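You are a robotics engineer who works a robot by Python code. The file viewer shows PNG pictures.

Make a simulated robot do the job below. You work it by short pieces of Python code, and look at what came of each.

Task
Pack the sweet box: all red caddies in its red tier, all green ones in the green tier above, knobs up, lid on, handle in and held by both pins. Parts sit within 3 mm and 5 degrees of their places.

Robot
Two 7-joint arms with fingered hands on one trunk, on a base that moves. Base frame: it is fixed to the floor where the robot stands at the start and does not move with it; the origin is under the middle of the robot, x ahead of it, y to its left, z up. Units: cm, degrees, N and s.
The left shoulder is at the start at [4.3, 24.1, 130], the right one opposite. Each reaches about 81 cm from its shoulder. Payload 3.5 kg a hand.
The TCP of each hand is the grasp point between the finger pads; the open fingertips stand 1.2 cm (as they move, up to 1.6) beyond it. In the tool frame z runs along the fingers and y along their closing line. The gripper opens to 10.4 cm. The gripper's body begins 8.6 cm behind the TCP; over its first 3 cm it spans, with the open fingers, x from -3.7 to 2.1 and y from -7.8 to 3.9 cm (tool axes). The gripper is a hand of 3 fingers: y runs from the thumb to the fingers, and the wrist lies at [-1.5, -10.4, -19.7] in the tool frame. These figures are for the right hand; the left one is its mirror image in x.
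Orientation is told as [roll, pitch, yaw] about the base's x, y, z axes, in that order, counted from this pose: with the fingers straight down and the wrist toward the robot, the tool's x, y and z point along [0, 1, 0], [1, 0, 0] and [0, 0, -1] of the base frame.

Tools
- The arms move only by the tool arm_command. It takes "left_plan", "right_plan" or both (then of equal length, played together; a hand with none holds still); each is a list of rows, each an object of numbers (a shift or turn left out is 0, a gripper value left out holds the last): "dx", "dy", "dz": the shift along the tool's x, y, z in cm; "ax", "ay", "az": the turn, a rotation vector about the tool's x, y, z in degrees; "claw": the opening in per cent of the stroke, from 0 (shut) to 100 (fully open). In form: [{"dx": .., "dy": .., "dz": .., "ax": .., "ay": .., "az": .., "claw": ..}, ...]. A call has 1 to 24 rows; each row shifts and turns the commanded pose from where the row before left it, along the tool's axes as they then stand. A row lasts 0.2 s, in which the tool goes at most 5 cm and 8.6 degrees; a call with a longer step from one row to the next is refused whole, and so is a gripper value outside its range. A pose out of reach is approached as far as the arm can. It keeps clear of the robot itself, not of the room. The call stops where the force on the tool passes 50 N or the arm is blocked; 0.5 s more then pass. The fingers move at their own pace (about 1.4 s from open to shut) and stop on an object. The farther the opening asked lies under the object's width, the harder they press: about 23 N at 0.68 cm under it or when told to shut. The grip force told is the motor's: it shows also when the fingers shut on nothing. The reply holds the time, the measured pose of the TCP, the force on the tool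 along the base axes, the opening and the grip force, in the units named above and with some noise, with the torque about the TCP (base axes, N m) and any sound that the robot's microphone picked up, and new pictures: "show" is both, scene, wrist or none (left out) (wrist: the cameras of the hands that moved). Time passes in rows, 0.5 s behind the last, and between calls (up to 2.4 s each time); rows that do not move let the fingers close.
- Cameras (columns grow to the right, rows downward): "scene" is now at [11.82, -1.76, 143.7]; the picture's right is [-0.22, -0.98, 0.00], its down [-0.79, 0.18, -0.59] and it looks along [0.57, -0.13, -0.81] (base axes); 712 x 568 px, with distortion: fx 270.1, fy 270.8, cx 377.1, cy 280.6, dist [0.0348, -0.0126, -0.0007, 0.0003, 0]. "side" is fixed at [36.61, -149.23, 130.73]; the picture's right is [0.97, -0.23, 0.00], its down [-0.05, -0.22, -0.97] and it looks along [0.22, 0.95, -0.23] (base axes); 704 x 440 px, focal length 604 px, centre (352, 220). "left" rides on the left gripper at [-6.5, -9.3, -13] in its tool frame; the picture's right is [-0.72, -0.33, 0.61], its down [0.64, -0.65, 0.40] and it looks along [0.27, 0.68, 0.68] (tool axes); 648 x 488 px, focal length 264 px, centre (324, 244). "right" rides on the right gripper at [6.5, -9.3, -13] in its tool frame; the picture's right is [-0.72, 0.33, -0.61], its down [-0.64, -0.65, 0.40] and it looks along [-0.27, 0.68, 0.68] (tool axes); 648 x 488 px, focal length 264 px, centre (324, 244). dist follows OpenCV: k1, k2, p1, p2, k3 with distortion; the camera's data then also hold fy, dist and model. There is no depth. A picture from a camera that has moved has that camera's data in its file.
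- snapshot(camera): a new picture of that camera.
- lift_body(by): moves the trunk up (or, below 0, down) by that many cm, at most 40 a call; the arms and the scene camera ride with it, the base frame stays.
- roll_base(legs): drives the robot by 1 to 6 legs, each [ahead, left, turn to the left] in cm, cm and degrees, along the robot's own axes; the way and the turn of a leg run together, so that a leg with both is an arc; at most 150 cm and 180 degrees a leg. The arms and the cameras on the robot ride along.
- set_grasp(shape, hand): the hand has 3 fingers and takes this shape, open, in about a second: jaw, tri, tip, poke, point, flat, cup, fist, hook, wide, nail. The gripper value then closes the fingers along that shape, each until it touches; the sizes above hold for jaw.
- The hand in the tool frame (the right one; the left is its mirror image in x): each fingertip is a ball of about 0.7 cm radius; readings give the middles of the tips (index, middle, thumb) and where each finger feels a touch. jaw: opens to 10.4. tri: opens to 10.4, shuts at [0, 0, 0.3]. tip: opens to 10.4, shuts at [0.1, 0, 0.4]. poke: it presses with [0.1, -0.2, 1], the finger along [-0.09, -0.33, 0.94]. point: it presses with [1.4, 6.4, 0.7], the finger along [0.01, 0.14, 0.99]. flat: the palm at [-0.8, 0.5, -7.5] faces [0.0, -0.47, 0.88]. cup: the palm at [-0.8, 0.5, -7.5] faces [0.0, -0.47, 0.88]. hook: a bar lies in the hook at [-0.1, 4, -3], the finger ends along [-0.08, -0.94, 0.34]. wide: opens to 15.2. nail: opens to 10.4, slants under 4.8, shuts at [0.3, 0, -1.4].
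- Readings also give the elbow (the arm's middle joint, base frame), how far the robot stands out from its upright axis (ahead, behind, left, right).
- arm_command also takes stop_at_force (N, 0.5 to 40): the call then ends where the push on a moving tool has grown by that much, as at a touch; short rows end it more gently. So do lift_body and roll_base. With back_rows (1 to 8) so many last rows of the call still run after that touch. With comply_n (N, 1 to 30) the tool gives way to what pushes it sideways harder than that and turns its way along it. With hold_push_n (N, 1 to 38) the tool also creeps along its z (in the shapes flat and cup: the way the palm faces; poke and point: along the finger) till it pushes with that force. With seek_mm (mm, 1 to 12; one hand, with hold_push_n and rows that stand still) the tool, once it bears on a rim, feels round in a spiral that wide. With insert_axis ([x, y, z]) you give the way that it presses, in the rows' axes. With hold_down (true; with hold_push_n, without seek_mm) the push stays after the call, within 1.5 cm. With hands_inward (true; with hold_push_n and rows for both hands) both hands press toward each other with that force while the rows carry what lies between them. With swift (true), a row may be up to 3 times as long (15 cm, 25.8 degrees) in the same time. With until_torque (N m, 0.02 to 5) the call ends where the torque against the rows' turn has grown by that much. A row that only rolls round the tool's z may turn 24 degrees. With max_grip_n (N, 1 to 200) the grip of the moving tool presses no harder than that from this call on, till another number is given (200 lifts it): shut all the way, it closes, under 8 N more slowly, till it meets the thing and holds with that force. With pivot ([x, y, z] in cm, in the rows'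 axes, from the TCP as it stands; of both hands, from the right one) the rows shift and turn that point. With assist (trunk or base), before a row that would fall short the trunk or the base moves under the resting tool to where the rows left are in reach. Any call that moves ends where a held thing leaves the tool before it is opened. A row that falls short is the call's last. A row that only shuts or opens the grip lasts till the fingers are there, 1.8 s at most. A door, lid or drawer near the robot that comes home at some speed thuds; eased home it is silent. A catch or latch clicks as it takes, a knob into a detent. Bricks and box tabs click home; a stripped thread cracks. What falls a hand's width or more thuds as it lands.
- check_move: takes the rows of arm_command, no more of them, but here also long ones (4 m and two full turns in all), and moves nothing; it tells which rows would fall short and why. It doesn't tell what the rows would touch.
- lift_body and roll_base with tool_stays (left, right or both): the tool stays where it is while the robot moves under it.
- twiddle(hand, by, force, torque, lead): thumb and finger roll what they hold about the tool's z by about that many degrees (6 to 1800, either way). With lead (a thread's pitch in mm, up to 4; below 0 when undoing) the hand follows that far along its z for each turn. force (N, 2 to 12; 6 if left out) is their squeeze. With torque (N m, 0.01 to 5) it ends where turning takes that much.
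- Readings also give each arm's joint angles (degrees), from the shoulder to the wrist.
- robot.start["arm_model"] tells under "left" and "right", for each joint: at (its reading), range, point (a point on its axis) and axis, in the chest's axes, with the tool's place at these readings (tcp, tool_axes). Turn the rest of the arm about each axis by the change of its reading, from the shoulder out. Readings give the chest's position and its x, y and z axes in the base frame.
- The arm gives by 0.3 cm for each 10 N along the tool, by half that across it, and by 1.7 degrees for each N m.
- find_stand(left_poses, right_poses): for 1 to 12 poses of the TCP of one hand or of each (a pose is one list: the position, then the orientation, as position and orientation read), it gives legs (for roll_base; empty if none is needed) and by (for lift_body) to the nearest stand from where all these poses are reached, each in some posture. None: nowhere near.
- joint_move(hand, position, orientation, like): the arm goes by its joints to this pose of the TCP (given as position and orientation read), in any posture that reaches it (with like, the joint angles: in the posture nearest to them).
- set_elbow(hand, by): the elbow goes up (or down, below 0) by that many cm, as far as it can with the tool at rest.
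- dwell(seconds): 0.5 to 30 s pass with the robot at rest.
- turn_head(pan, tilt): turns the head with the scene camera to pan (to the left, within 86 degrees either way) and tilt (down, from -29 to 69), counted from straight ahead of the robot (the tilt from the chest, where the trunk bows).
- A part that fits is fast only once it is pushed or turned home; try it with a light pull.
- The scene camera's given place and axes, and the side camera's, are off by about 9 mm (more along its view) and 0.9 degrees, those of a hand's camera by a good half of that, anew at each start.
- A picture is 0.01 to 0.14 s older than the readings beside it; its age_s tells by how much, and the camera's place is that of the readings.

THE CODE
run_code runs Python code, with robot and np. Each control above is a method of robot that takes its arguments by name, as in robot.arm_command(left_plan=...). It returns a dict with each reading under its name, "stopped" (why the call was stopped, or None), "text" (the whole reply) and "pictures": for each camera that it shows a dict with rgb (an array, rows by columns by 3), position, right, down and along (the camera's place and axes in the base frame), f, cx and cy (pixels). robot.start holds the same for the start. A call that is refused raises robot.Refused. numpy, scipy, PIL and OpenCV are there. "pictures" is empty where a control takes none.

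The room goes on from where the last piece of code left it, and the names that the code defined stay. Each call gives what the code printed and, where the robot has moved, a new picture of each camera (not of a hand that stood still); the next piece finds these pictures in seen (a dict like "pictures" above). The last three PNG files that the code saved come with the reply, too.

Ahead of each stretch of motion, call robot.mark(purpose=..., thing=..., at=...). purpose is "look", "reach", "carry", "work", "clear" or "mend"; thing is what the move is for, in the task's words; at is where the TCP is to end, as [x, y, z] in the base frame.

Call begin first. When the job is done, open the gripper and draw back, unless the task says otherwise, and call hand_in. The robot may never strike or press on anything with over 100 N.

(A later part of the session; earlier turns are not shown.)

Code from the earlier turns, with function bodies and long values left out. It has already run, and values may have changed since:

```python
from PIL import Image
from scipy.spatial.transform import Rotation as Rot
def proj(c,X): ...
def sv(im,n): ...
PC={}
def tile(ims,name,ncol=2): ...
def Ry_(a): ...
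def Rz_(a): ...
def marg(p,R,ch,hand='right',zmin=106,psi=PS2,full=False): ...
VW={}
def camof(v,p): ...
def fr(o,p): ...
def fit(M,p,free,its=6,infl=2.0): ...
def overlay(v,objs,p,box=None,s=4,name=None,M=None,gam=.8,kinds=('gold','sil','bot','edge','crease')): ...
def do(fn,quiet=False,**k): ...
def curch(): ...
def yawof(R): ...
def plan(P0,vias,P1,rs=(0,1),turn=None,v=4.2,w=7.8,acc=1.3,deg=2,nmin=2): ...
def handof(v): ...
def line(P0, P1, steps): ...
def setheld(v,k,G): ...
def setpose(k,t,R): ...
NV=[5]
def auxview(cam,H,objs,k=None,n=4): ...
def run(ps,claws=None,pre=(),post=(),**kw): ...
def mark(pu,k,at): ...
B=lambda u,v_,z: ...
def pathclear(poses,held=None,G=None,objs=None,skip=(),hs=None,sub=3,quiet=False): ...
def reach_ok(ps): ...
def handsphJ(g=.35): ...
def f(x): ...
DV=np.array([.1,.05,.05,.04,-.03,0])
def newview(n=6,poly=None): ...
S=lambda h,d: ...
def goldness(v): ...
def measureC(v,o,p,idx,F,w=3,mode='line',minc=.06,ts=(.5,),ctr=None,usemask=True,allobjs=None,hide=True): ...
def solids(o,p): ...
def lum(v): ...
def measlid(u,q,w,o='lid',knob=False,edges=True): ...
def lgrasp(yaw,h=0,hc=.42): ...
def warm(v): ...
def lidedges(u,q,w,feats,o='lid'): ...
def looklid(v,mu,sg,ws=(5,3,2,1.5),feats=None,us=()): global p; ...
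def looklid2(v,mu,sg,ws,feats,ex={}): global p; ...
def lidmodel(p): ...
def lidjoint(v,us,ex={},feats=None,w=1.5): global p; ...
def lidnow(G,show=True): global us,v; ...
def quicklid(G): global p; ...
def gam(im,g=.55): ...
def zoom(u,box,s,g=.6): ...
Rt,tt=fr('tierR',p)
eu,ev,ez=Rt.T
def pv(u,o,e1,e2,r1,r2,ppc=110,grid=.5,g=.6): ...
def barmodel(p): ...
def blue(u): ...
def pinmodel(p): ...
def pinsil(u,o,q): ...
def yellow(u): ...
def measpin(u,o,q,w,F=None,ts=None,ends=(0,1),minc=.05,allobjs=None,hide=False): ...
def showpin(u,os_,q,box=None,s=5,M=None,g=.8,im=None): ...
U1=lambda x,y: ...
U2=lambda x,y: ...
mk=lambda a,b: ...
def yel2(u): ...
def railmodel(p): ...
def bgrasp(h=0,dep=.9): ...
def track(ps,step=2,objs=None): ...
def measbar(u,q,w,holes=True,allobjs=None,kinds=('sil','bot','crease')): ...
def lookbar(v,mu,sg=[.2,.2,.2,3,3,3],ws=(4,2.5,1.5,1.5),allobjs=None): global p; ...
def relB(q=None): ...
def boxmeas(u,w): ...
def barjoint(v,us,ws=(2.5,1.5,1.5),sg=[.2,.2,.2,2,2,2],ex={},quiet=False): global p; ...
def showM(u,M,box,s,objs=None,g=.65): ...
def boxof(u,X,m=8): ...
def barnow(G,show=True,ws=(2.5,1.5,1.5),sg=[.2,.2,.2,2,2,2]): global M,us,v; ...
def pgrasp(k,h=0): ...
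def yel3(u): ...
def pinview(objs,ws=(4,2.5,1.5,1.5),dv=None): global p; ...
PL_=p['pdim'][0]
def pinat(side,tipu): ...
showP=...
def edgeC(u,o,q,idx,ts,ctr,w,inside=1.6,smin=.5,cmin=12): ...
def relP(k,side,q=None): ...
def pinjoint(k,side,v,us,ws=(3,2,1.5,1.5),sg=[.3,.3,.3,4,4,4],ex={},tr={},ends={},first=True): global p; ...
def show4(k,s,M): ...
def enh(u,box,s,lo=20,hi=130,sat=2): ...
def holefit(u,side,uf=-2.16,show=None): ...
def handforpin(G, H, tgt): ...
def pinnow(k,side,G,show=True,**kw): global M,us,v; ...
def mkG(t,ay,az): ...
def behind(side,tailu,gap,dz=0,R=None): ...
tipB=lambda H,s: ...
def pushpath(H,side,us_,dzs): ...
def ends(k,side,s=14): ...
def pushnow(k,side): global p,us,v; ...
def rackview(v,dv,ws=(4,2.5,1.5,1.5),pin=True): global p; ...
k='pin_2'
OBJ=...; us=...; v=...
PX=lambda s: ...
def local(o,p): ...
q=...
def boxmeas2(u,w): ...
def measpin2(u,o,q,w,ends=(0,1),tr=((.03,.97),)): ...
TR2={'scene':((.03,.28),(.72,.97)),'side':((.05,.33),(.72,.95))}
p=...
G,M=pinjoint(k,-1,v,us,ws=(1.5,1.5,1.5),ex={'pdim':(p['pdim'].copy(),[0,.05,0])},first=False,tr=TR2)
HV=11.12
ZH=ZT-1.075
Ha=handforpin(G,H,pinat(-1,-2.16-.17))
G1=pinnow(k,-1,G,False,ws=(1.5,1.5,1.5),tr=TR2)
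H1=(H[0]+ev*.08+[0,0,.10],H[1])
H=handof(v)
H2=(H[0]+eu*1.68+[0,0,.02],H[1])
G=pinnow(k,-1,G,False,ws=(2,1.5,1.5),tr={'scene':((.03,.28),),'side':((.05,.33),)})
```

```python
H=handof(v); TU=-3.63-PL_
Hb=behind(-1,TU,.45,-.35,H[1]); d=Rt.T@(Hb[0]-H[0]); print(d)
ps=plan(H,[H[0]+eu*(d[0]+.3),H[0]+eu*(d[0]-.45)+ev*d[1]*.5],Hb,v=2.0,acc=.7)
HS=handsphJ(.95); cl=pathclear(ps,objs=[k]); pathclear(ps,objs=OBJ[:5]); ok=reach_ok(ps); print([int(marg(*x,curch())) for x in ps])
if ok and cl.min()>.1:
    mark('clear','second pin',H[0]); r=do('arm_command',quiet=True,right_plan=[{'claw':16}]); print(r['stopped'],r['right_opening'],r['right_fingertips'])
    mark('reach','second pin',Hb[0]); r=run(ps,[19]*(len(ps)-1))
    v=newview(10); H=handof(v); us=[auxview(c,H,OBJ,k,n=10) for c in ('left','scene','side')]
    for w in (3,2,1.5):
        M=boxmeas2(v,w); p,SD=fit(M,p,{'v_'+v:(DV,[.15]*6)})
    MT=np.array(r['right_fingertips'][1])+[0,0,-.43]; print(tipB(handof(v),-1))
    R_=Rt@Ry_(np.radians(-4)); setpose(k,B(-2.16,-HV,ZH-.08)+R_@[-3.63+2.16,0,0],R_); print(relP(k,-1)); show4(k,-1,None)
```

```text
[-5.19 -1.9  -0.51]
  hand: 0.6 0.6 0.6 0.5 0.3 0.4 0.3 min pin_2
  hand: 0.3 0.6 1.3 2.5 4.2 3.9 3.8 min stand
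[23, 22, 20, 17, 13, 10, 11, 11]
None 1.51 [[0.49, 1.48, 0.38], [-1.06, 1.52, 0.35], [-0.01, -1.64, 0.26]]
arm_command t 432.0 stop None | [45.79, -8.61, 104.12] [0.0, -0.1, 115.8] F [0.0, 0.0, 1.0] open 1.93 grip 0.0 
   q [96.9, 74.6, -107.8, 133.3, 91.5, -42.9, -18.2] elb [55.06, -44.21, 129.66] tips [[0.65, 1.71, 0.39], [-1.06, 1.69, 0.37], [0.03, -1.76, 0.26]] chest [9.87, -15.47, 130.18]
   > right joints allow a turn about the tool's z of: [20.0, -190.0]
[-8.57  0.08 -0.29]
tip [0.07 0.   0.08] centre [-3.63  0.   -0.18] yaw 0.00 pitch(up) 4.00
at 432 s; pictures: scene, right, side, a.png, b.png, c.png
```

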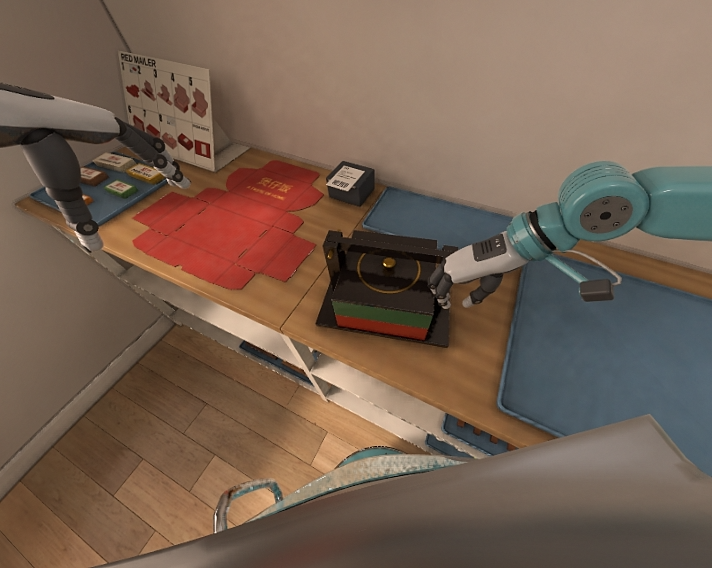

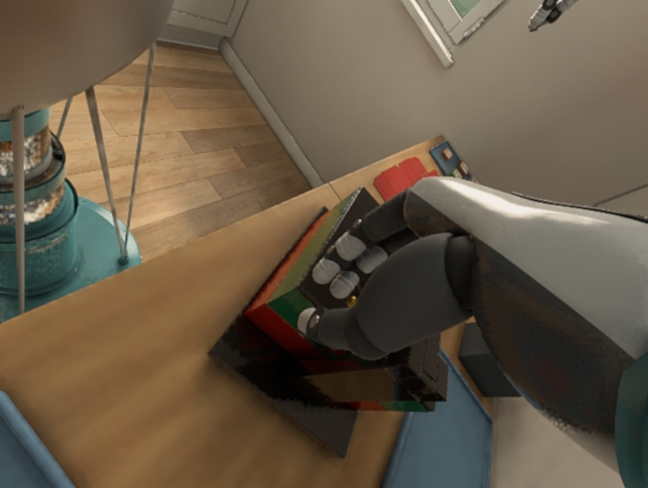

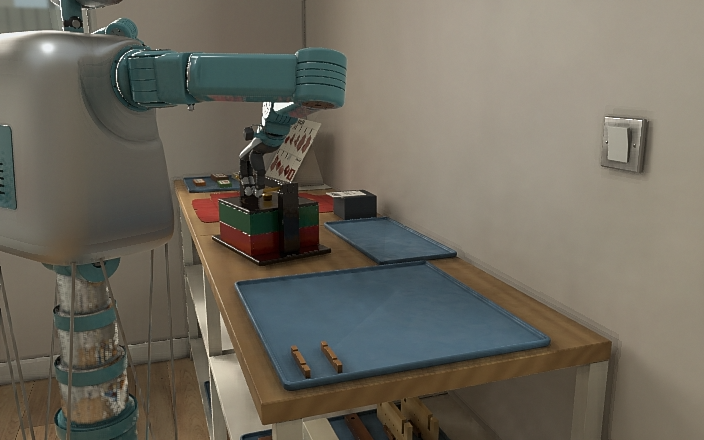

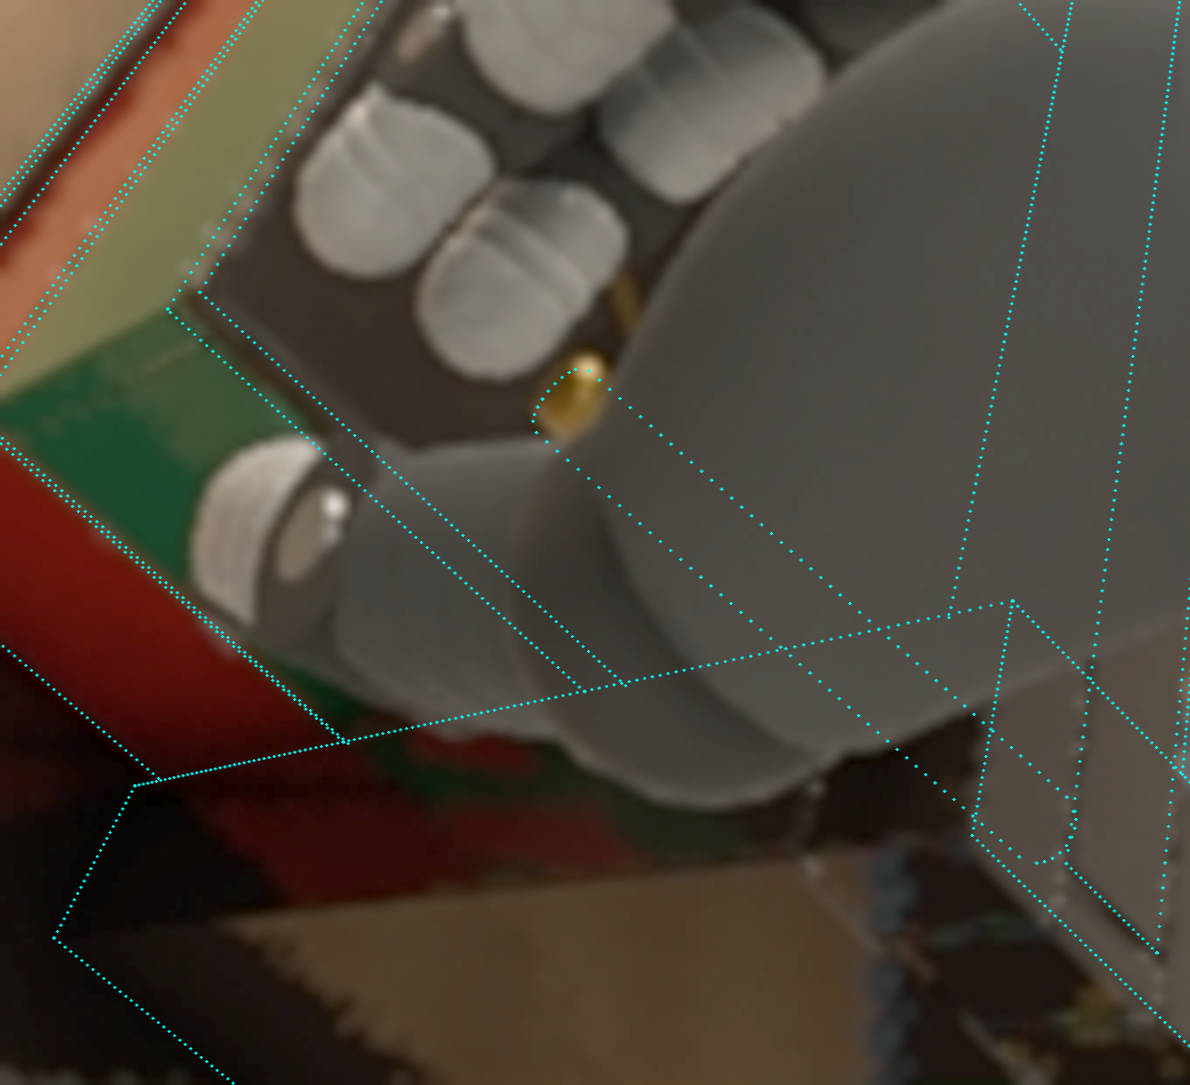

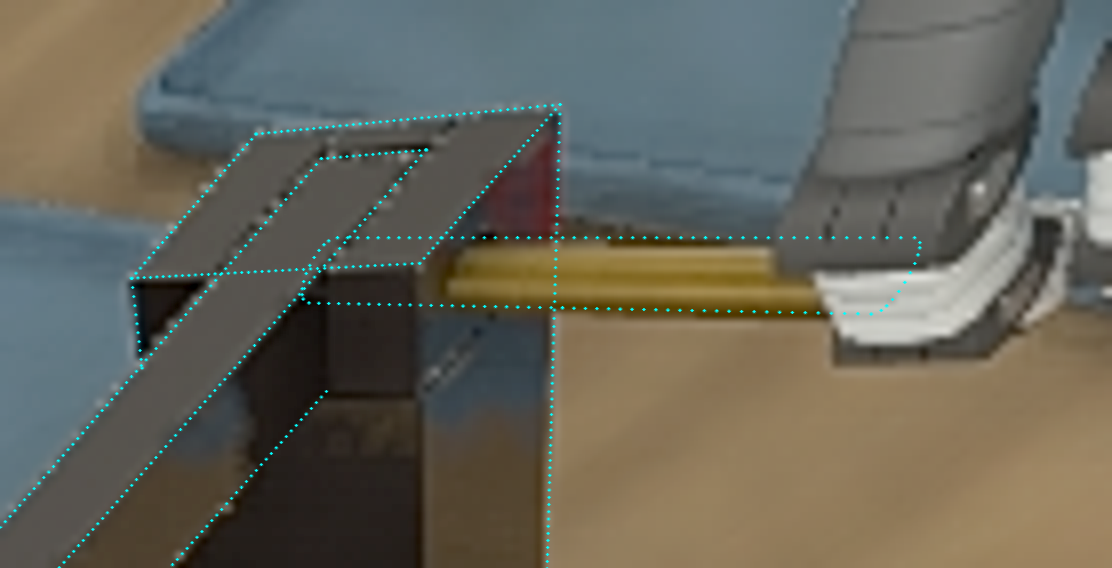

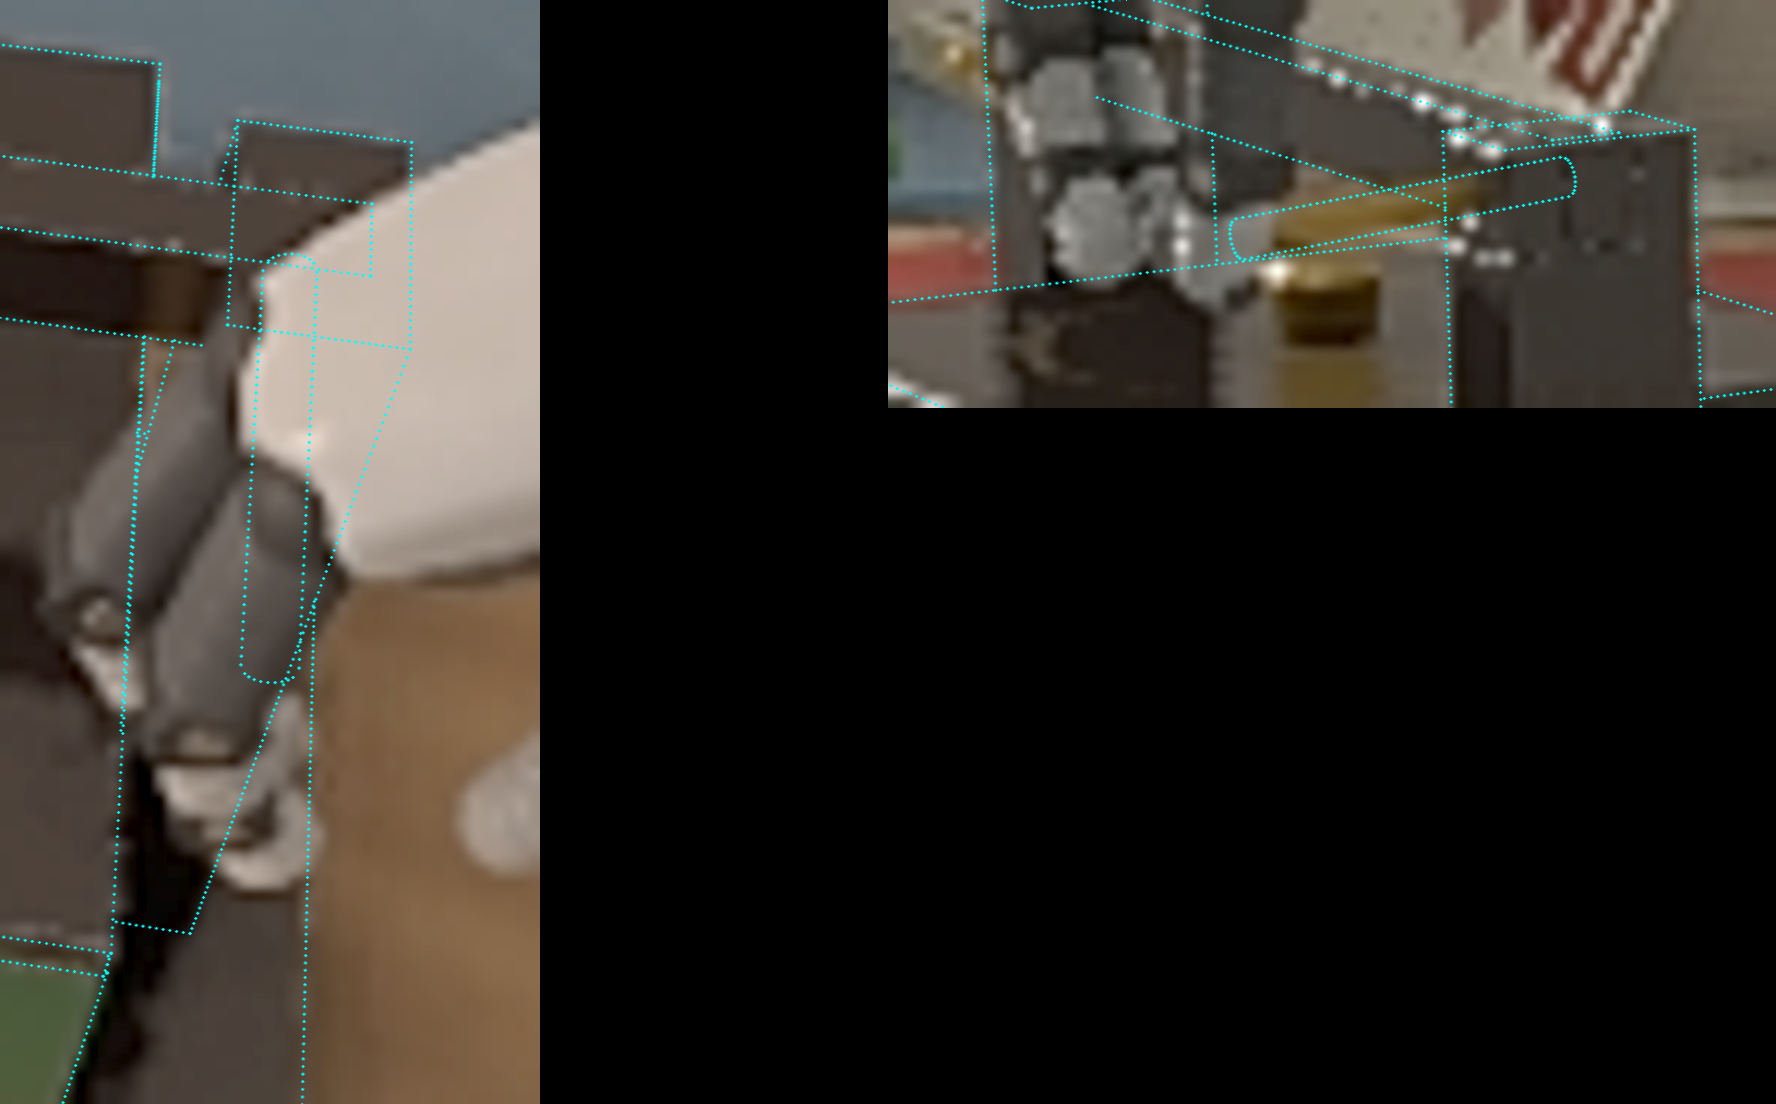

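```python
H=handof(v); u0=TU-.7
print(tipB(H,-1),TU)
uu=[u0-.15,u0+.2,u0+.5,u0+.72,u0+.9,u0+1.1,u0+1.5,u0+2,u0+2.5,u0+3,u0+3.35,u0+3.5]; zz=[-.36,-.33,-.24,-.16,-.12,-.1]+[-.08]*6
ps=pushpath(H,-1,uu,zz)
for p in ps: print(np.round(p[0],2), np.round(tipB(p,-1),2))
```

```text
[-8.57  0.08 -0.29] -7.334248066079388
[ 46.04  -8.53 104.22] [-8.57  0.08 -0.29]
[ 46.43  -8.47 104.14] [-8.18  0.   -0.36]
[ 46.76  -8.34 104.17] [-7.83  0.   -0.33]
[ 47.04  -8.24 104.26] [-7.53 -0.   -0.24]
[ 47.25  -8.16 104.34] [-7.31  0.   -0.16]
[ 47.41  -8.09 104.38] [-7.13 -0.   -0.12]
[ 47.6   -8.02 104.4 ] [-6.93 -0.   -0.1 ]
[ 47.98  -7.88 104.42] [-6.53 -0.   -0.08]
[ 48.44  -7.7  104.42] [-6.03  0.   -0.08]
[ 48.91  -7.52 104.42] [-5.53  0.   -0.08]
[ 49.38  -7.34 104.42] [-5.03  0.   -0.08]
[ 49.7   -7.21 104.42] [-4.68  0.   -0.08]
[ 49.84  -7.16 104.42] [-4.53 -0.   -0.08]
at 432 s; pictures: none, as the robot has not moved
```

```python
mark('work','second pin',ps[-1][0]); r=run(ps,post=[{}],stop_at_force=3)
pushnow(k,-1); tile(ends(k,-1)[:4],'a.png',4)
```

```text
arm_command t 434.8 stop None | [49.81, -7.29, 104.24] [0.1, 0.0, 115.7] F [0.1, -0.1, -0.1] open 1.93 grip 0.2 
   q [99.6, 72.2, -109.1, 124.3, 100.9, -43.8, -28.3] elb [55.85, -43.31, 130.42] tips [[0.65, 1.71, 0.39], [-1.06, 1.69, 0.37], [0.03, -1.76, 0.26]] chest [9.89, -15.46, 130.08]
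   > right joints allow a turn about the tool's z of: [50.0, -180.0]
Traceback (most recent call last):
  File "code247", line 3, in <module>
    pushnow(k,-1); tile(ends(k,-1)[:4],'a.png',4)
    ~~~~~~~^^^^^^
  File "code233", line 12, in pushnow
    v=newview(10); H=handof(v); us=[auxview(c,H,OBJ,k,n=10) for c in ('left','scene','side')]
  File "code101", line 35, in newview
    NV[0]+=1; v='r%d'%NV[0]; addview(v,snap('right',n),'right',LAST['r'],poly); p['v_'+v]=DV.copy(); return v
                             ~~~~~~~^^^^^^^^^^^^^^^^^^^^^^^^^^^^^^^^^^^^^^^^^^
  File "code27", line 5, in addview
    V=VW[name]=View(pic,cam,r); p['v_'+name]=np.zeros(6)
                                ~^^^^^^^^^^^
TypeError: 'tuple' object does not support item assignment
at 435 s; pictures: scene, right, side
```

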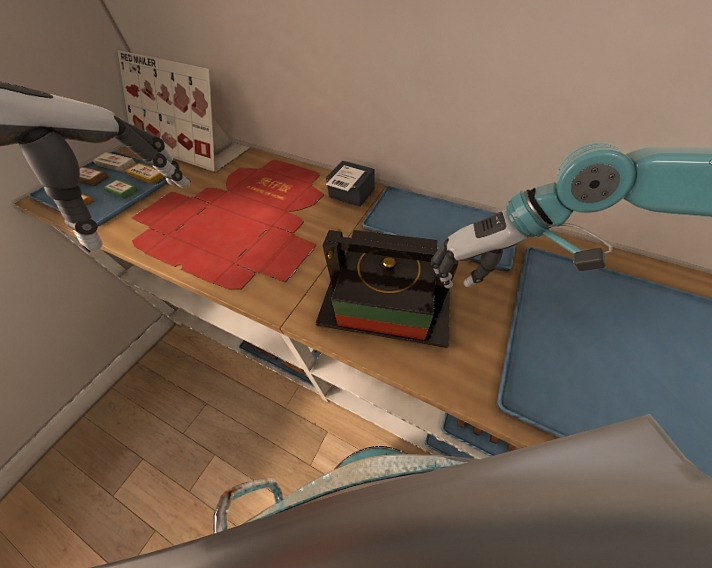

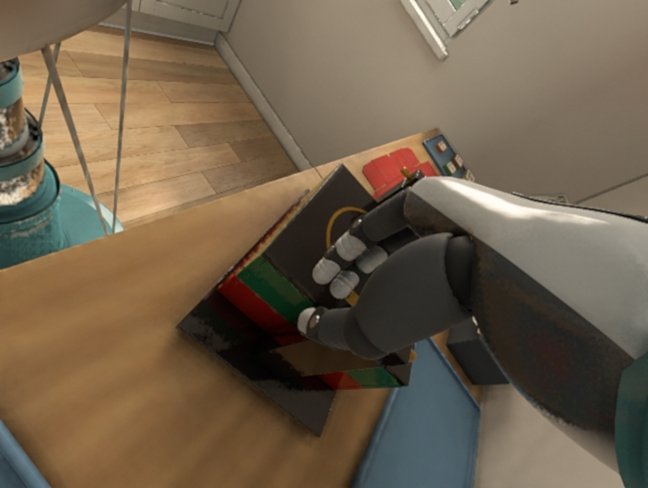

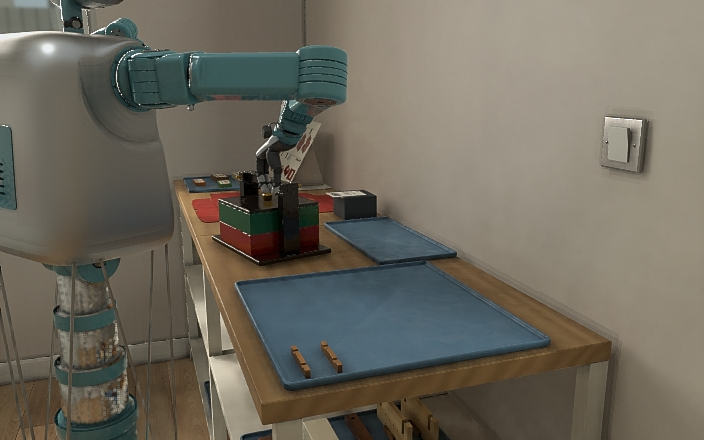

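```python
import gc
cands=[o for o in gc.get_objects() if isinstance(o,dict) and any(isinstance(kk,str) and kk.startswith('v_r') for kk in list(o.keys())[:2000])]
G_=globals()
for o in cands:
    names=[n for n,x in G_.items() if x is o]
    ks=[kk for kk in o if isinstance(kk,str) and kk.startswith('v_')]
    print(names,len(o),ks[-4:],[kk for kk in o if not str(kk).startswith('v_')][-12:])
print(NV, v, us, list(VW)[-8:])
```

```text
['o', 'fv'] 9 ['v_r190', 'v_r191', 'v_r192', 'v_r317'] []
[379] r375 ['lx376', 'sx377', 'sx378'] ['lx372', 'sx373', 'sx374', 'r375', 'lx376', 'sx377', 'sx378', 'r379']
at 435 s; pictures: none, as the robot has not moved
```

```python
import copy
print([kk for kk in q if kk.startswith('v_')][-8:]); print({kk:np.round(q[kk],3).tolist() for kk in q if not kk.startswith('v_') and kk not in PC})
print([u_ for u_ in VW if 'v_'+u_ not in q])
R_,t_=fr('tierR',q); print(t_-tt, np.abs(R_-Rt).max(), relB(q))
for kk in q:
    if kk.startswith('pin'): print(kk,relP(kk,1 if kk=='pin_1' else -1,q))
print(DV)
```

```text
['v_sx351', 'v_r352', 'v_r353', 'v_r354', 'v_r355', 'v_lx356', 'v_sx357', 'v_sx358']
{'dim': [17.911, 0.101, 0.411, 2.556], 'ztray': [89.842], 'tdim': [9.723, 9.039, 5.232, 0.0], 'tierR': [50.317, 6.828, 93.387, 20.977], 'sdim': [2.163, 10.033, 12.747, 12.25, 10.141, 14.959, -5.353], 'tierG': [50.403, 6.866, 98.661, 21.39], 'm_scene': [-0.29, -0.193, 0.595, 0.614, 0.003, -0.132], 'm_side': [-0.182, 0.193, -0.107, -0.062, -0.08, 0.151], 'm_left': [-0.071, -0.22, 0.415, -0.409, -0.276, 0.439], 'm_right': [-0.103, -0.253, -0.161, -0.059, 0.24, -0.293], 'GL2@0': [68.249, -30.29, 10.235], 'RL1@0': [81.921, -28.776, -172.744], 'GL1@0': [82.574, -46.967, -164.013], 'RL2@0': [77.595, -62.067, 96.177], 'GS1@0': [76.089, -38.667, 6.278], 'RQ@0':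 [72.22, -51.119, -25.49], 'RM@0': [64.022, -44.193, 30.108], 'GQ@0': [59.551, -32.525, -104.859], 'RS1@0': [57.195, -25.667, 104.142], 'GP@0': [61.75, -52.674, 121.307], 'GM@0': [59.259, -61.365, 3.271], 'GS2@0': [52.258, -42.245, -164.924], 'RS2@0': [53.325, -52.062, -10.886], 'RP@0': [49.617, -30.784, 105.316], 'tierG@0': [80.437, 16.957, 92.977, 7.894], 'RL1@r7': [56.099, 9.136, 96.761, -158.395, -0.553, 0.218], 'RL1@r9': [55.878, 8.877, 91.477, -158.752, 0.199, -0.612], 'RL1@r8': [56.023, 8.982, 92.023, -159.152, 0.015, -0.382], 'zinR': [91.217], 'xdim': [9.738, 9.039, 5.286, 0.86], 'zinG': [96.491], 'lid': [50.315, 6.866, 99.322, 21.49, 0.076, 0.195], 'ldim': [9.705, 0.72, 6.396, 1.2, 1.7, 0.154], 'lid@0': [83.747, -4.075, 88.248, 7.927], 'hdim': [0.757, 12.152, 2.1, 11.1, 1.05, 0.47], 'bar': [50.323, 6.834, 105.598, 20.847, -0.077, -0.128], 'pin_1': [46.329, 17.229, 104.488, 20.977, 0.0, 0.0], 'pin_2': [47.663, -6.107, 104.013, 19.325, 0.214, -0.213], 'pdim': [3.704, 0.408, 0.05], 'rack': [50.424, -61.18, 88.89, 6.243, 0.0, 0.0], 'bar@0': [45.171, -40.539, 89.464, 5.996], 'pin_1@0': [50.396, -61.171, 88.88, 6.042, 0.0, 0.0], 'pin_2@0': [50.955, -66.14, 88.918, 6.147, 0.0, 0.0], 'pin_1x': [50.396, -61.171, 88.88, 6.042, 0.0, 0.0]}
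['side0', 'r359', 'lx360', 'sx361', 'sx362', 'r363', 'lx364', 'sx365', 'sx366', 'r367', 'lx368', 'sx369', 'sx370', 'r371', 'lx372', 'sx373', 'sx374', 'r375', 'lx376', 'sx377', 'sx378', 'r379']
[0. 0. 0.] 0.0 L end [ 0.03  0.   -0.06]  R end [-0.02  0.   -0.02]  yaw -0.13 roll -0.09
pin_1 tip [ 3.71  0.02 -0.07] centre [ 0.    0.02 -0.07] yaw 0.00 pitch(up) 0.00
pin_2 tip [-3.41 -0.11 -0.53] centre [-7.11 -0.01 -0.55] yaw -1.65 pitch(up) 0.27
pin_1@0 tip [-20.69 -53.35 -15.68] centre [-24.27 -52.4  -15.68] yaw -14.93 pitch(up) 0.00
pin_2@0 tip [-21.94 -58.19 -15.64] centre [-25.52 -57.24 -15.64] yaw -14.83 pitch(up) 0.00
pin_1x tip [-20.69 -53.35 -15.68] centre [-24.27 -52.4  -15.68] yaw -14.93 pitch(up) 0.00
[ 0.1   0.05  0.05  0.04 -0.03  0.  ]
at 435 s; pictures: none, as the robot has not moved
```

```python
p=copy.deepcopy(q); PBAK=copy.deepcopy(q)
for u_ in VW:
    if 'v_'+u_ not in p: p['v_'+u_]=DV.copy() if u_.startswith('r') else np.zeros(6)
setpose(k,B(-.13,-HV,ZH-.08),Rt)
pushnow(k,-1); tile(ends(k,-1)[:4],'a.png',4)
sv(showP(v,k,-1,7,None,box=(270,245,440,400)),'b.png'); sv(showP(us[0],k,-1,8,None),'c.png')
```

```text
[-4.47 -0.13 -0.08]
tip [ 3.64  0.   -0.08] centre [-0.07 -0.   -0.08] yaw 0.00 pitch(up) 0.00
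at 435 s; pictures: a.png, b.png, c.png
```

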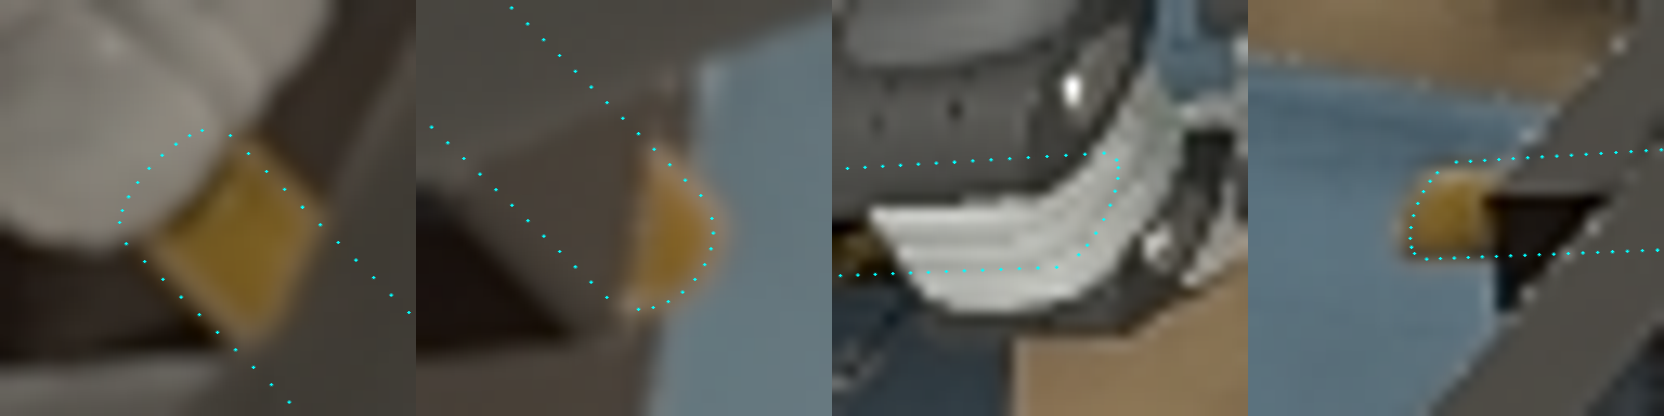

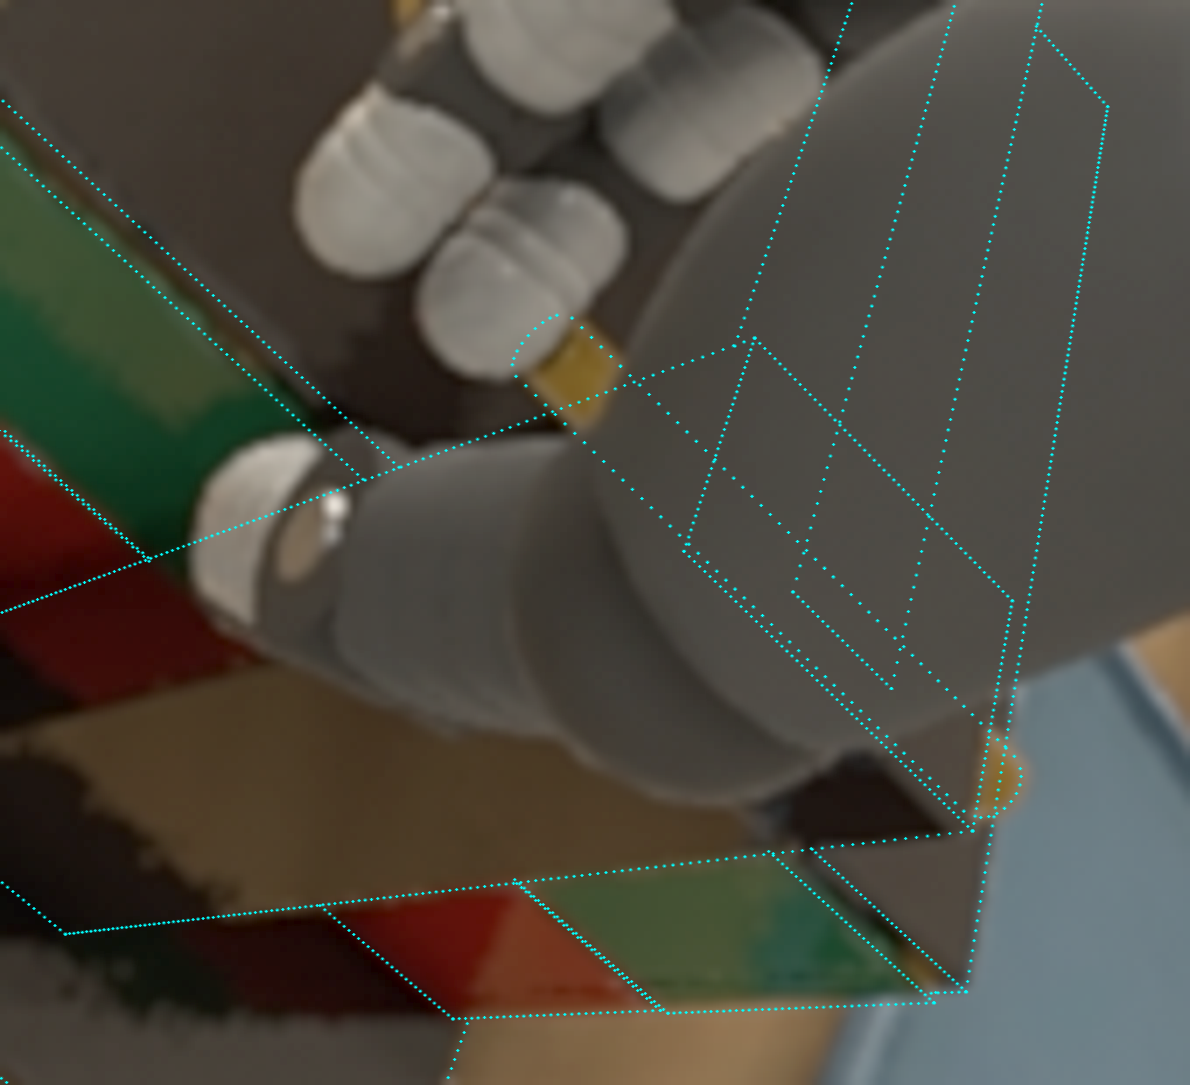

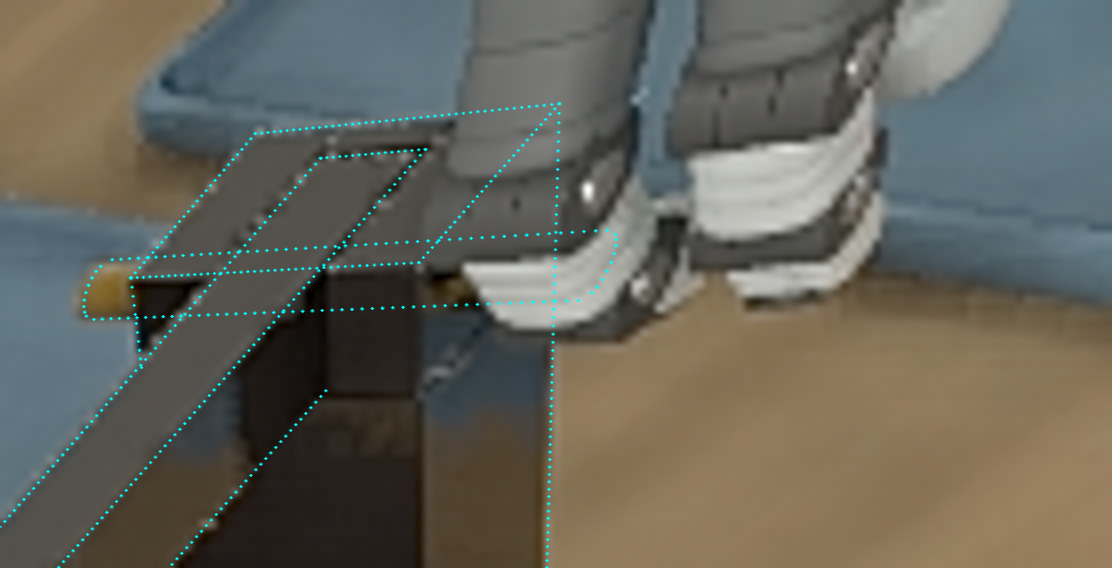

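```python
setpose(k,B(-.02,-HV,ZH-.08),Rt)
if 'pin_1' not in OBJ: OBJ.append('pin_1')
H=handof(v); print(np.round(H[0],2), yawof(H[1]))
P1=(np.array([55.,-24.,116.]),Rz_(-20)@H[1] if False else Rot.from_euler('z',-18,degrees=True).as_matrix()@H[1])
ps=plan(H,[H[0]-1.6*eu+[0,0,.2],H[0]-1.8*eu+[0,0,7]],P1,rs=(.35,1),v=3.6)
n=len(ps)-1; print(n)
for x_ in ps: print(np.round(x_[0],1),np.round(tipB(x_,-1),2))
print(reach_ok(ps)); HS=handsphJ(.95); pathclear(ps); HS=handsphJ(5.2); pathclear(ps)
```

```text
[ 49.95  -7.27 104.43] 115.73304719646448
10
[ 49.9  -7.3 104.4] [-4.47 -0.13 -0.08]
[ 49.4  -7.5 104.6] [-5.02 -0.13  0.11]
[ 48.6  -7.8 106.1] [-5.92 -0.13  1.55]
[ 48.4  -8.1 108.9] [-6.19 -0.4   4.38]
[ 49.4 -10.6 111. ] [-6.15 -3.02  6.49]
[ 50.6 -13.4 112.4] [-5.97 -6.17  7.91]
[ 51.8 -16.4 113.6] [-5.75 -9.44  9.07]
[ 53.1 -19.4 114.6] [ -5.53 -12.78  10.1 ]
[ 54.1 -21.9 115.4] [ -5.36 -15.65  10.9 ]
[ 54.8 -23.5 115.9] [ -5.27 -17.37  11.35]
[ 55. -24. 116.] [ -5.24 -17.94  11.5 ]
True
  hand: -0.0 0.5 1.4 3.0 4.3 5.7 7.1 9.8 12.0 13.2 min pin_2
  hand: 1.4 1.9 2.5 3.0 4.3 5.7 6.9 7.9 8.9 10.6 min stand
at 435 s; pictures: scene, side
```

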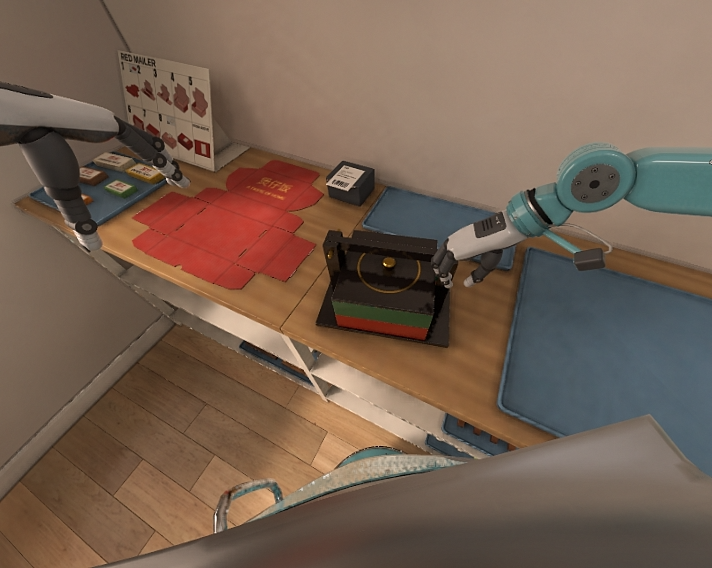

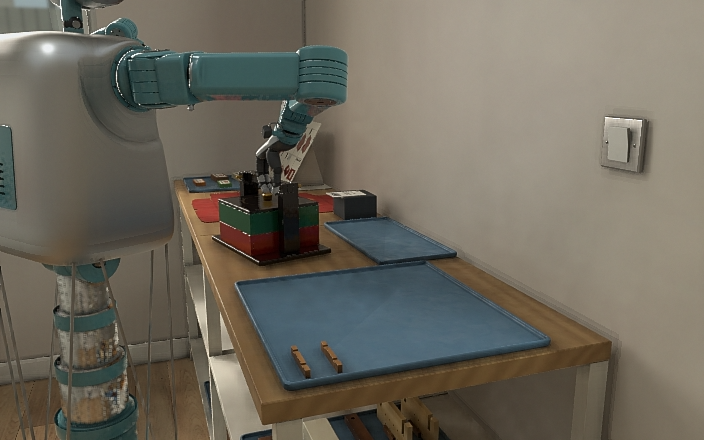

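```python
cl=[None,None]+[100]*(len(ps)-3)
mark('clear','second pin',ps[-1][0]); r=run(ps,cl,post=[{}])
v=newview(10); H=handof(v); us=[auxview(c_,H,OBJ,k,n=10) for c_ in ('left','scene','side')]
for w in (3,2,1.5):
    M=boxmeas2(v,w); p,SD=fit(M,p,{'v_'+v:(DV,[.15]*6)})
def showall(u,sc):
    X=np.array([B(a,b,z) for a in (-10.5,10.5) for b in (-15,15) for z in (88,106)]); uv=proj(camof(u,p),X); Hh,Ww=VW[u].mask.shape
    box=tuple(int(x) for x in (*np.clip(uv.min(0)-6,0,[Ww,Hh]),*np.clip(uv.max(0)+6,0,[Ww,Hh])))
    return showpin(u,['pin_1','pin_2'],p,box,sc,None,im=overlay(u,[o_ for o_ in OBJ if not o_.startswith('pin')],p,box,sc,kinds=('sil','bot','crease'),gam=.7)),box
im,bx=showall(v,5); print(bx); sv(im,'a.png')
im,bx=showall(us[0],7); print(bx); sv(im,'b.png')
im,bx=showall(us[1],8); print(bx); sv(im,'c.png')
```

```text
arm_command t 437.2 stop None | [54.83, -23.87, 115.87] [-0.3, -0.3, 98.1] F [-0.1, 1.1, -0.6] open 9.76 grip 0.0 
   q [113.1, 108.3, -92.0, 128.7, 115.5, -74.8, -32.9] elb [44.17, -57.08, 127.41] tips [[0.51, 5.67, 0.26], [-1.06, 5.94, 0.43], [0.02, -5.96, 0.2]] chest [10.0, -15.37, 129.88]
   > right joints allow a turn about the tool's z of: [30.0, -170.0]
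(209, 81, 393, 306)
(357, 0, 648, 280)
(288, 194, 479, 353)
at 462 s; pictures: scene, right, side, a.png, c.png
```

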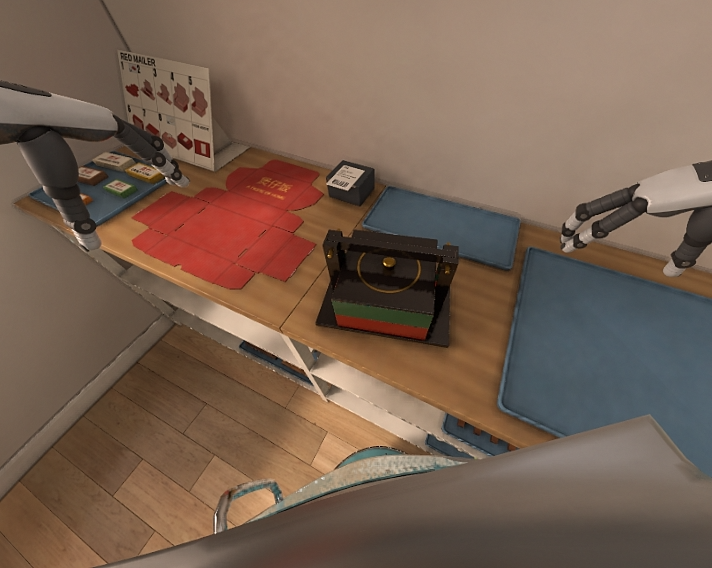

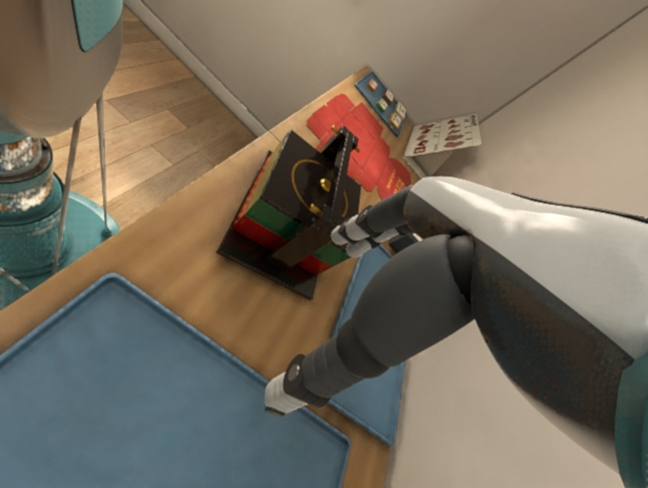

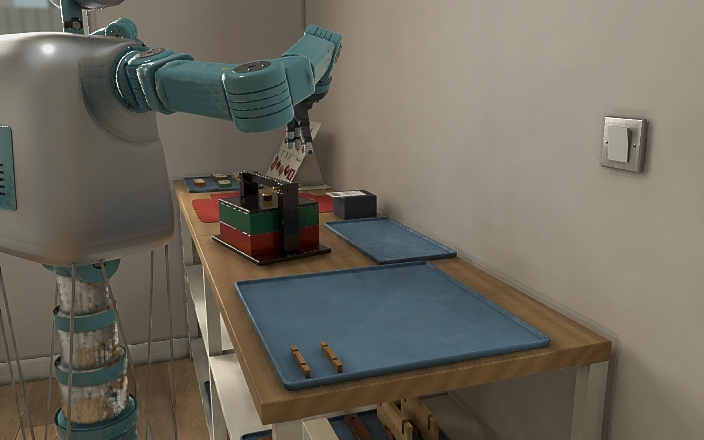

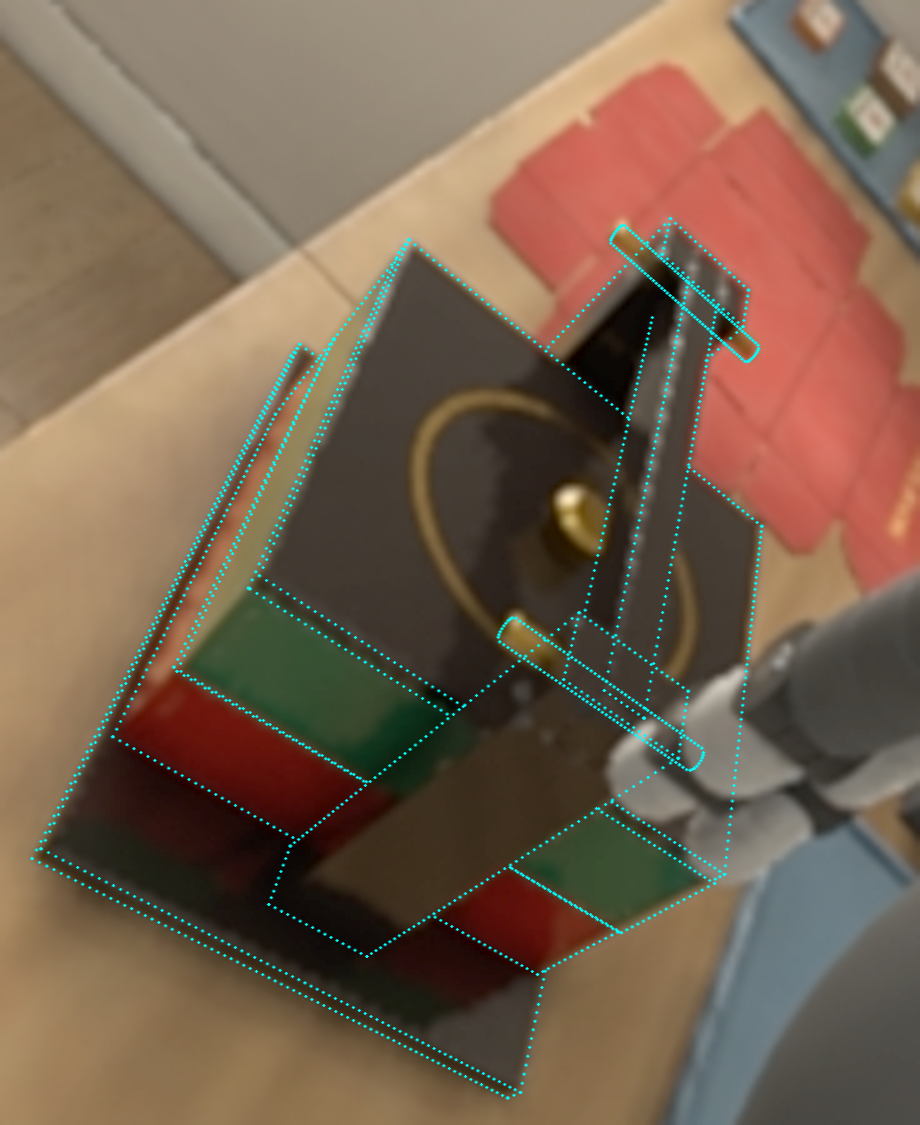

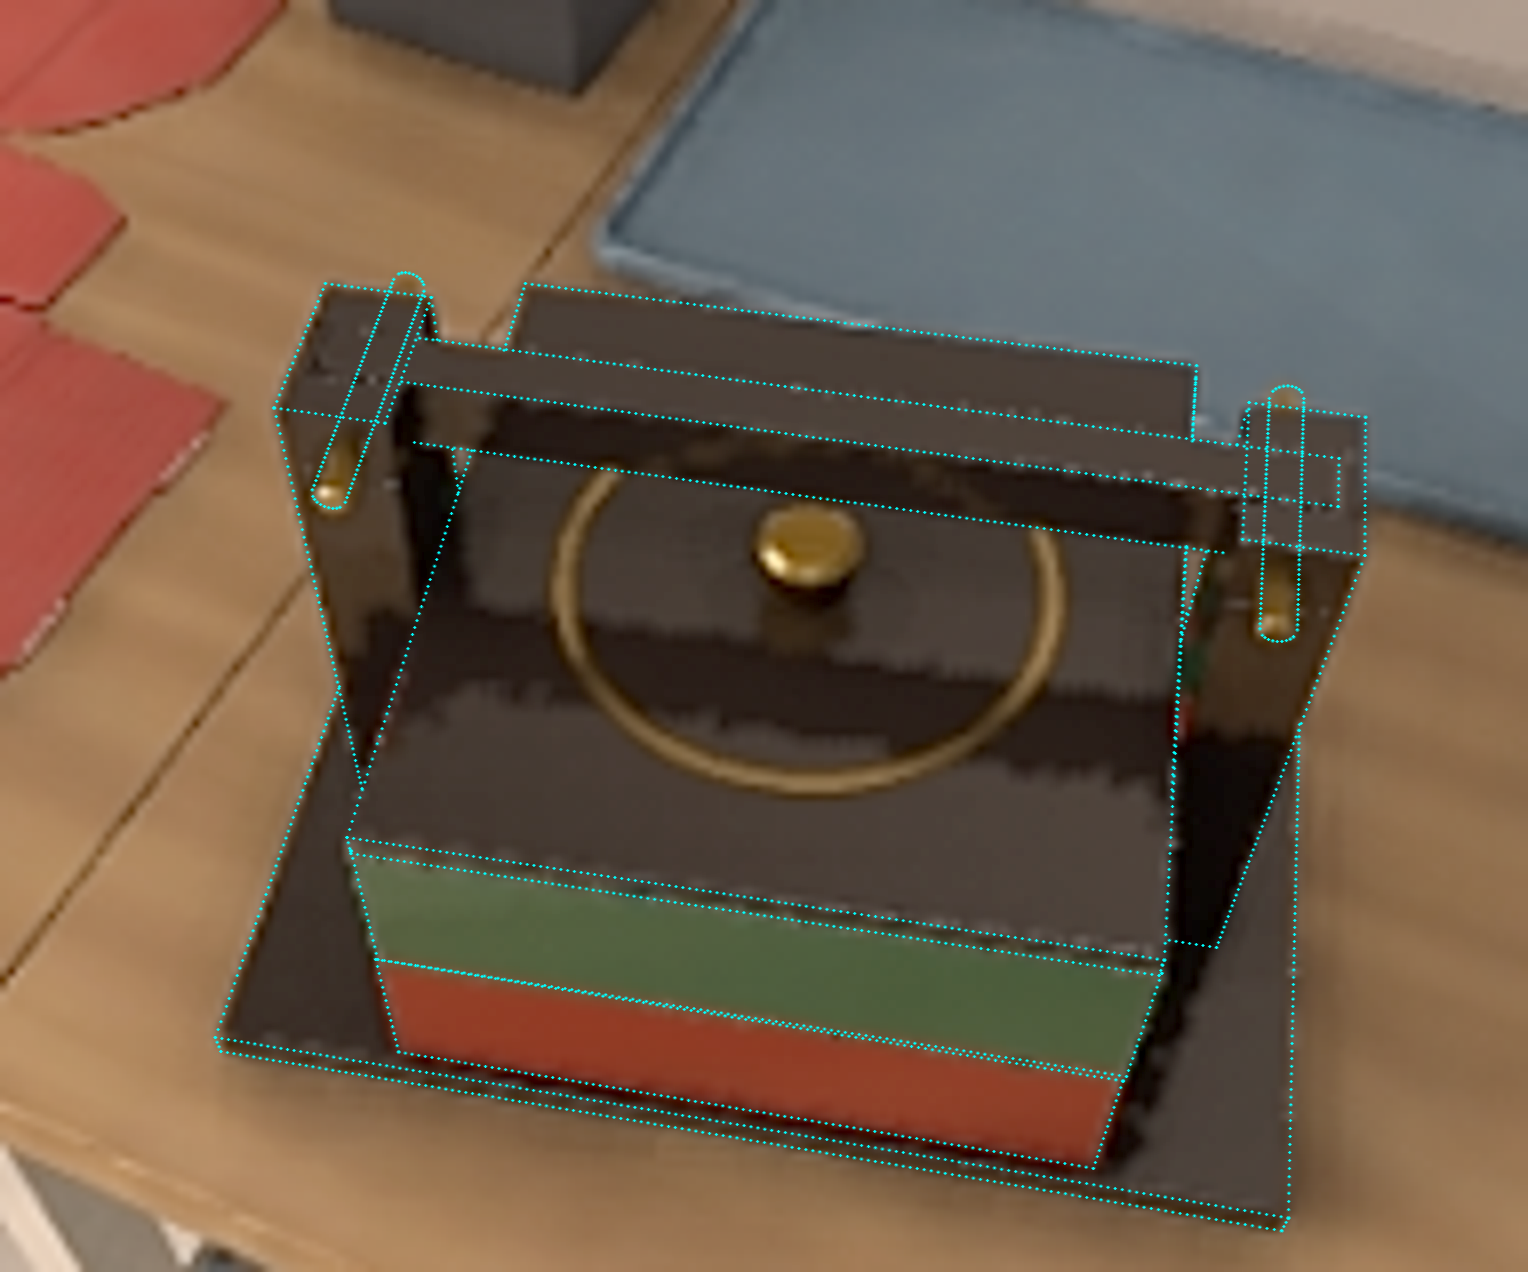

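```python
ims=[]
for kk,s_ in (('pin_1',1),('pin_2',-1)):
    for u_ in (us[0],us[2]):
        R_,t_=fr(kk,p); uv=proj(camof(u_,p),np.array([t_-R_[:,0]*4.2,t_+R_[:,0]*4.2])); c0=uv.mean(0); h=max(np.abs(uv-c0).max()+4,16); bx=tuple(np.r_[c0-h,c0+h].astype(int)); sc=int(800/(2*h))
        ims.append(showpin(u_,[kk],p,bx,sc,im=zoom(u_,bx,sc,.65)))
tile(ims,'a.png',2)
s0=robot.start['pictures']['side']['rgb']; s1=VW[us[2]].pic['rgb']
bx=(160,110,630,420)
tile([np.array(Image.fromarray(x).crop(bx).resize((1410,930),Image.BICUBIC)) for x in (s0,s1)],'b.png',1)
```

```text
at 462 s; pictures: a.png, b.png
```

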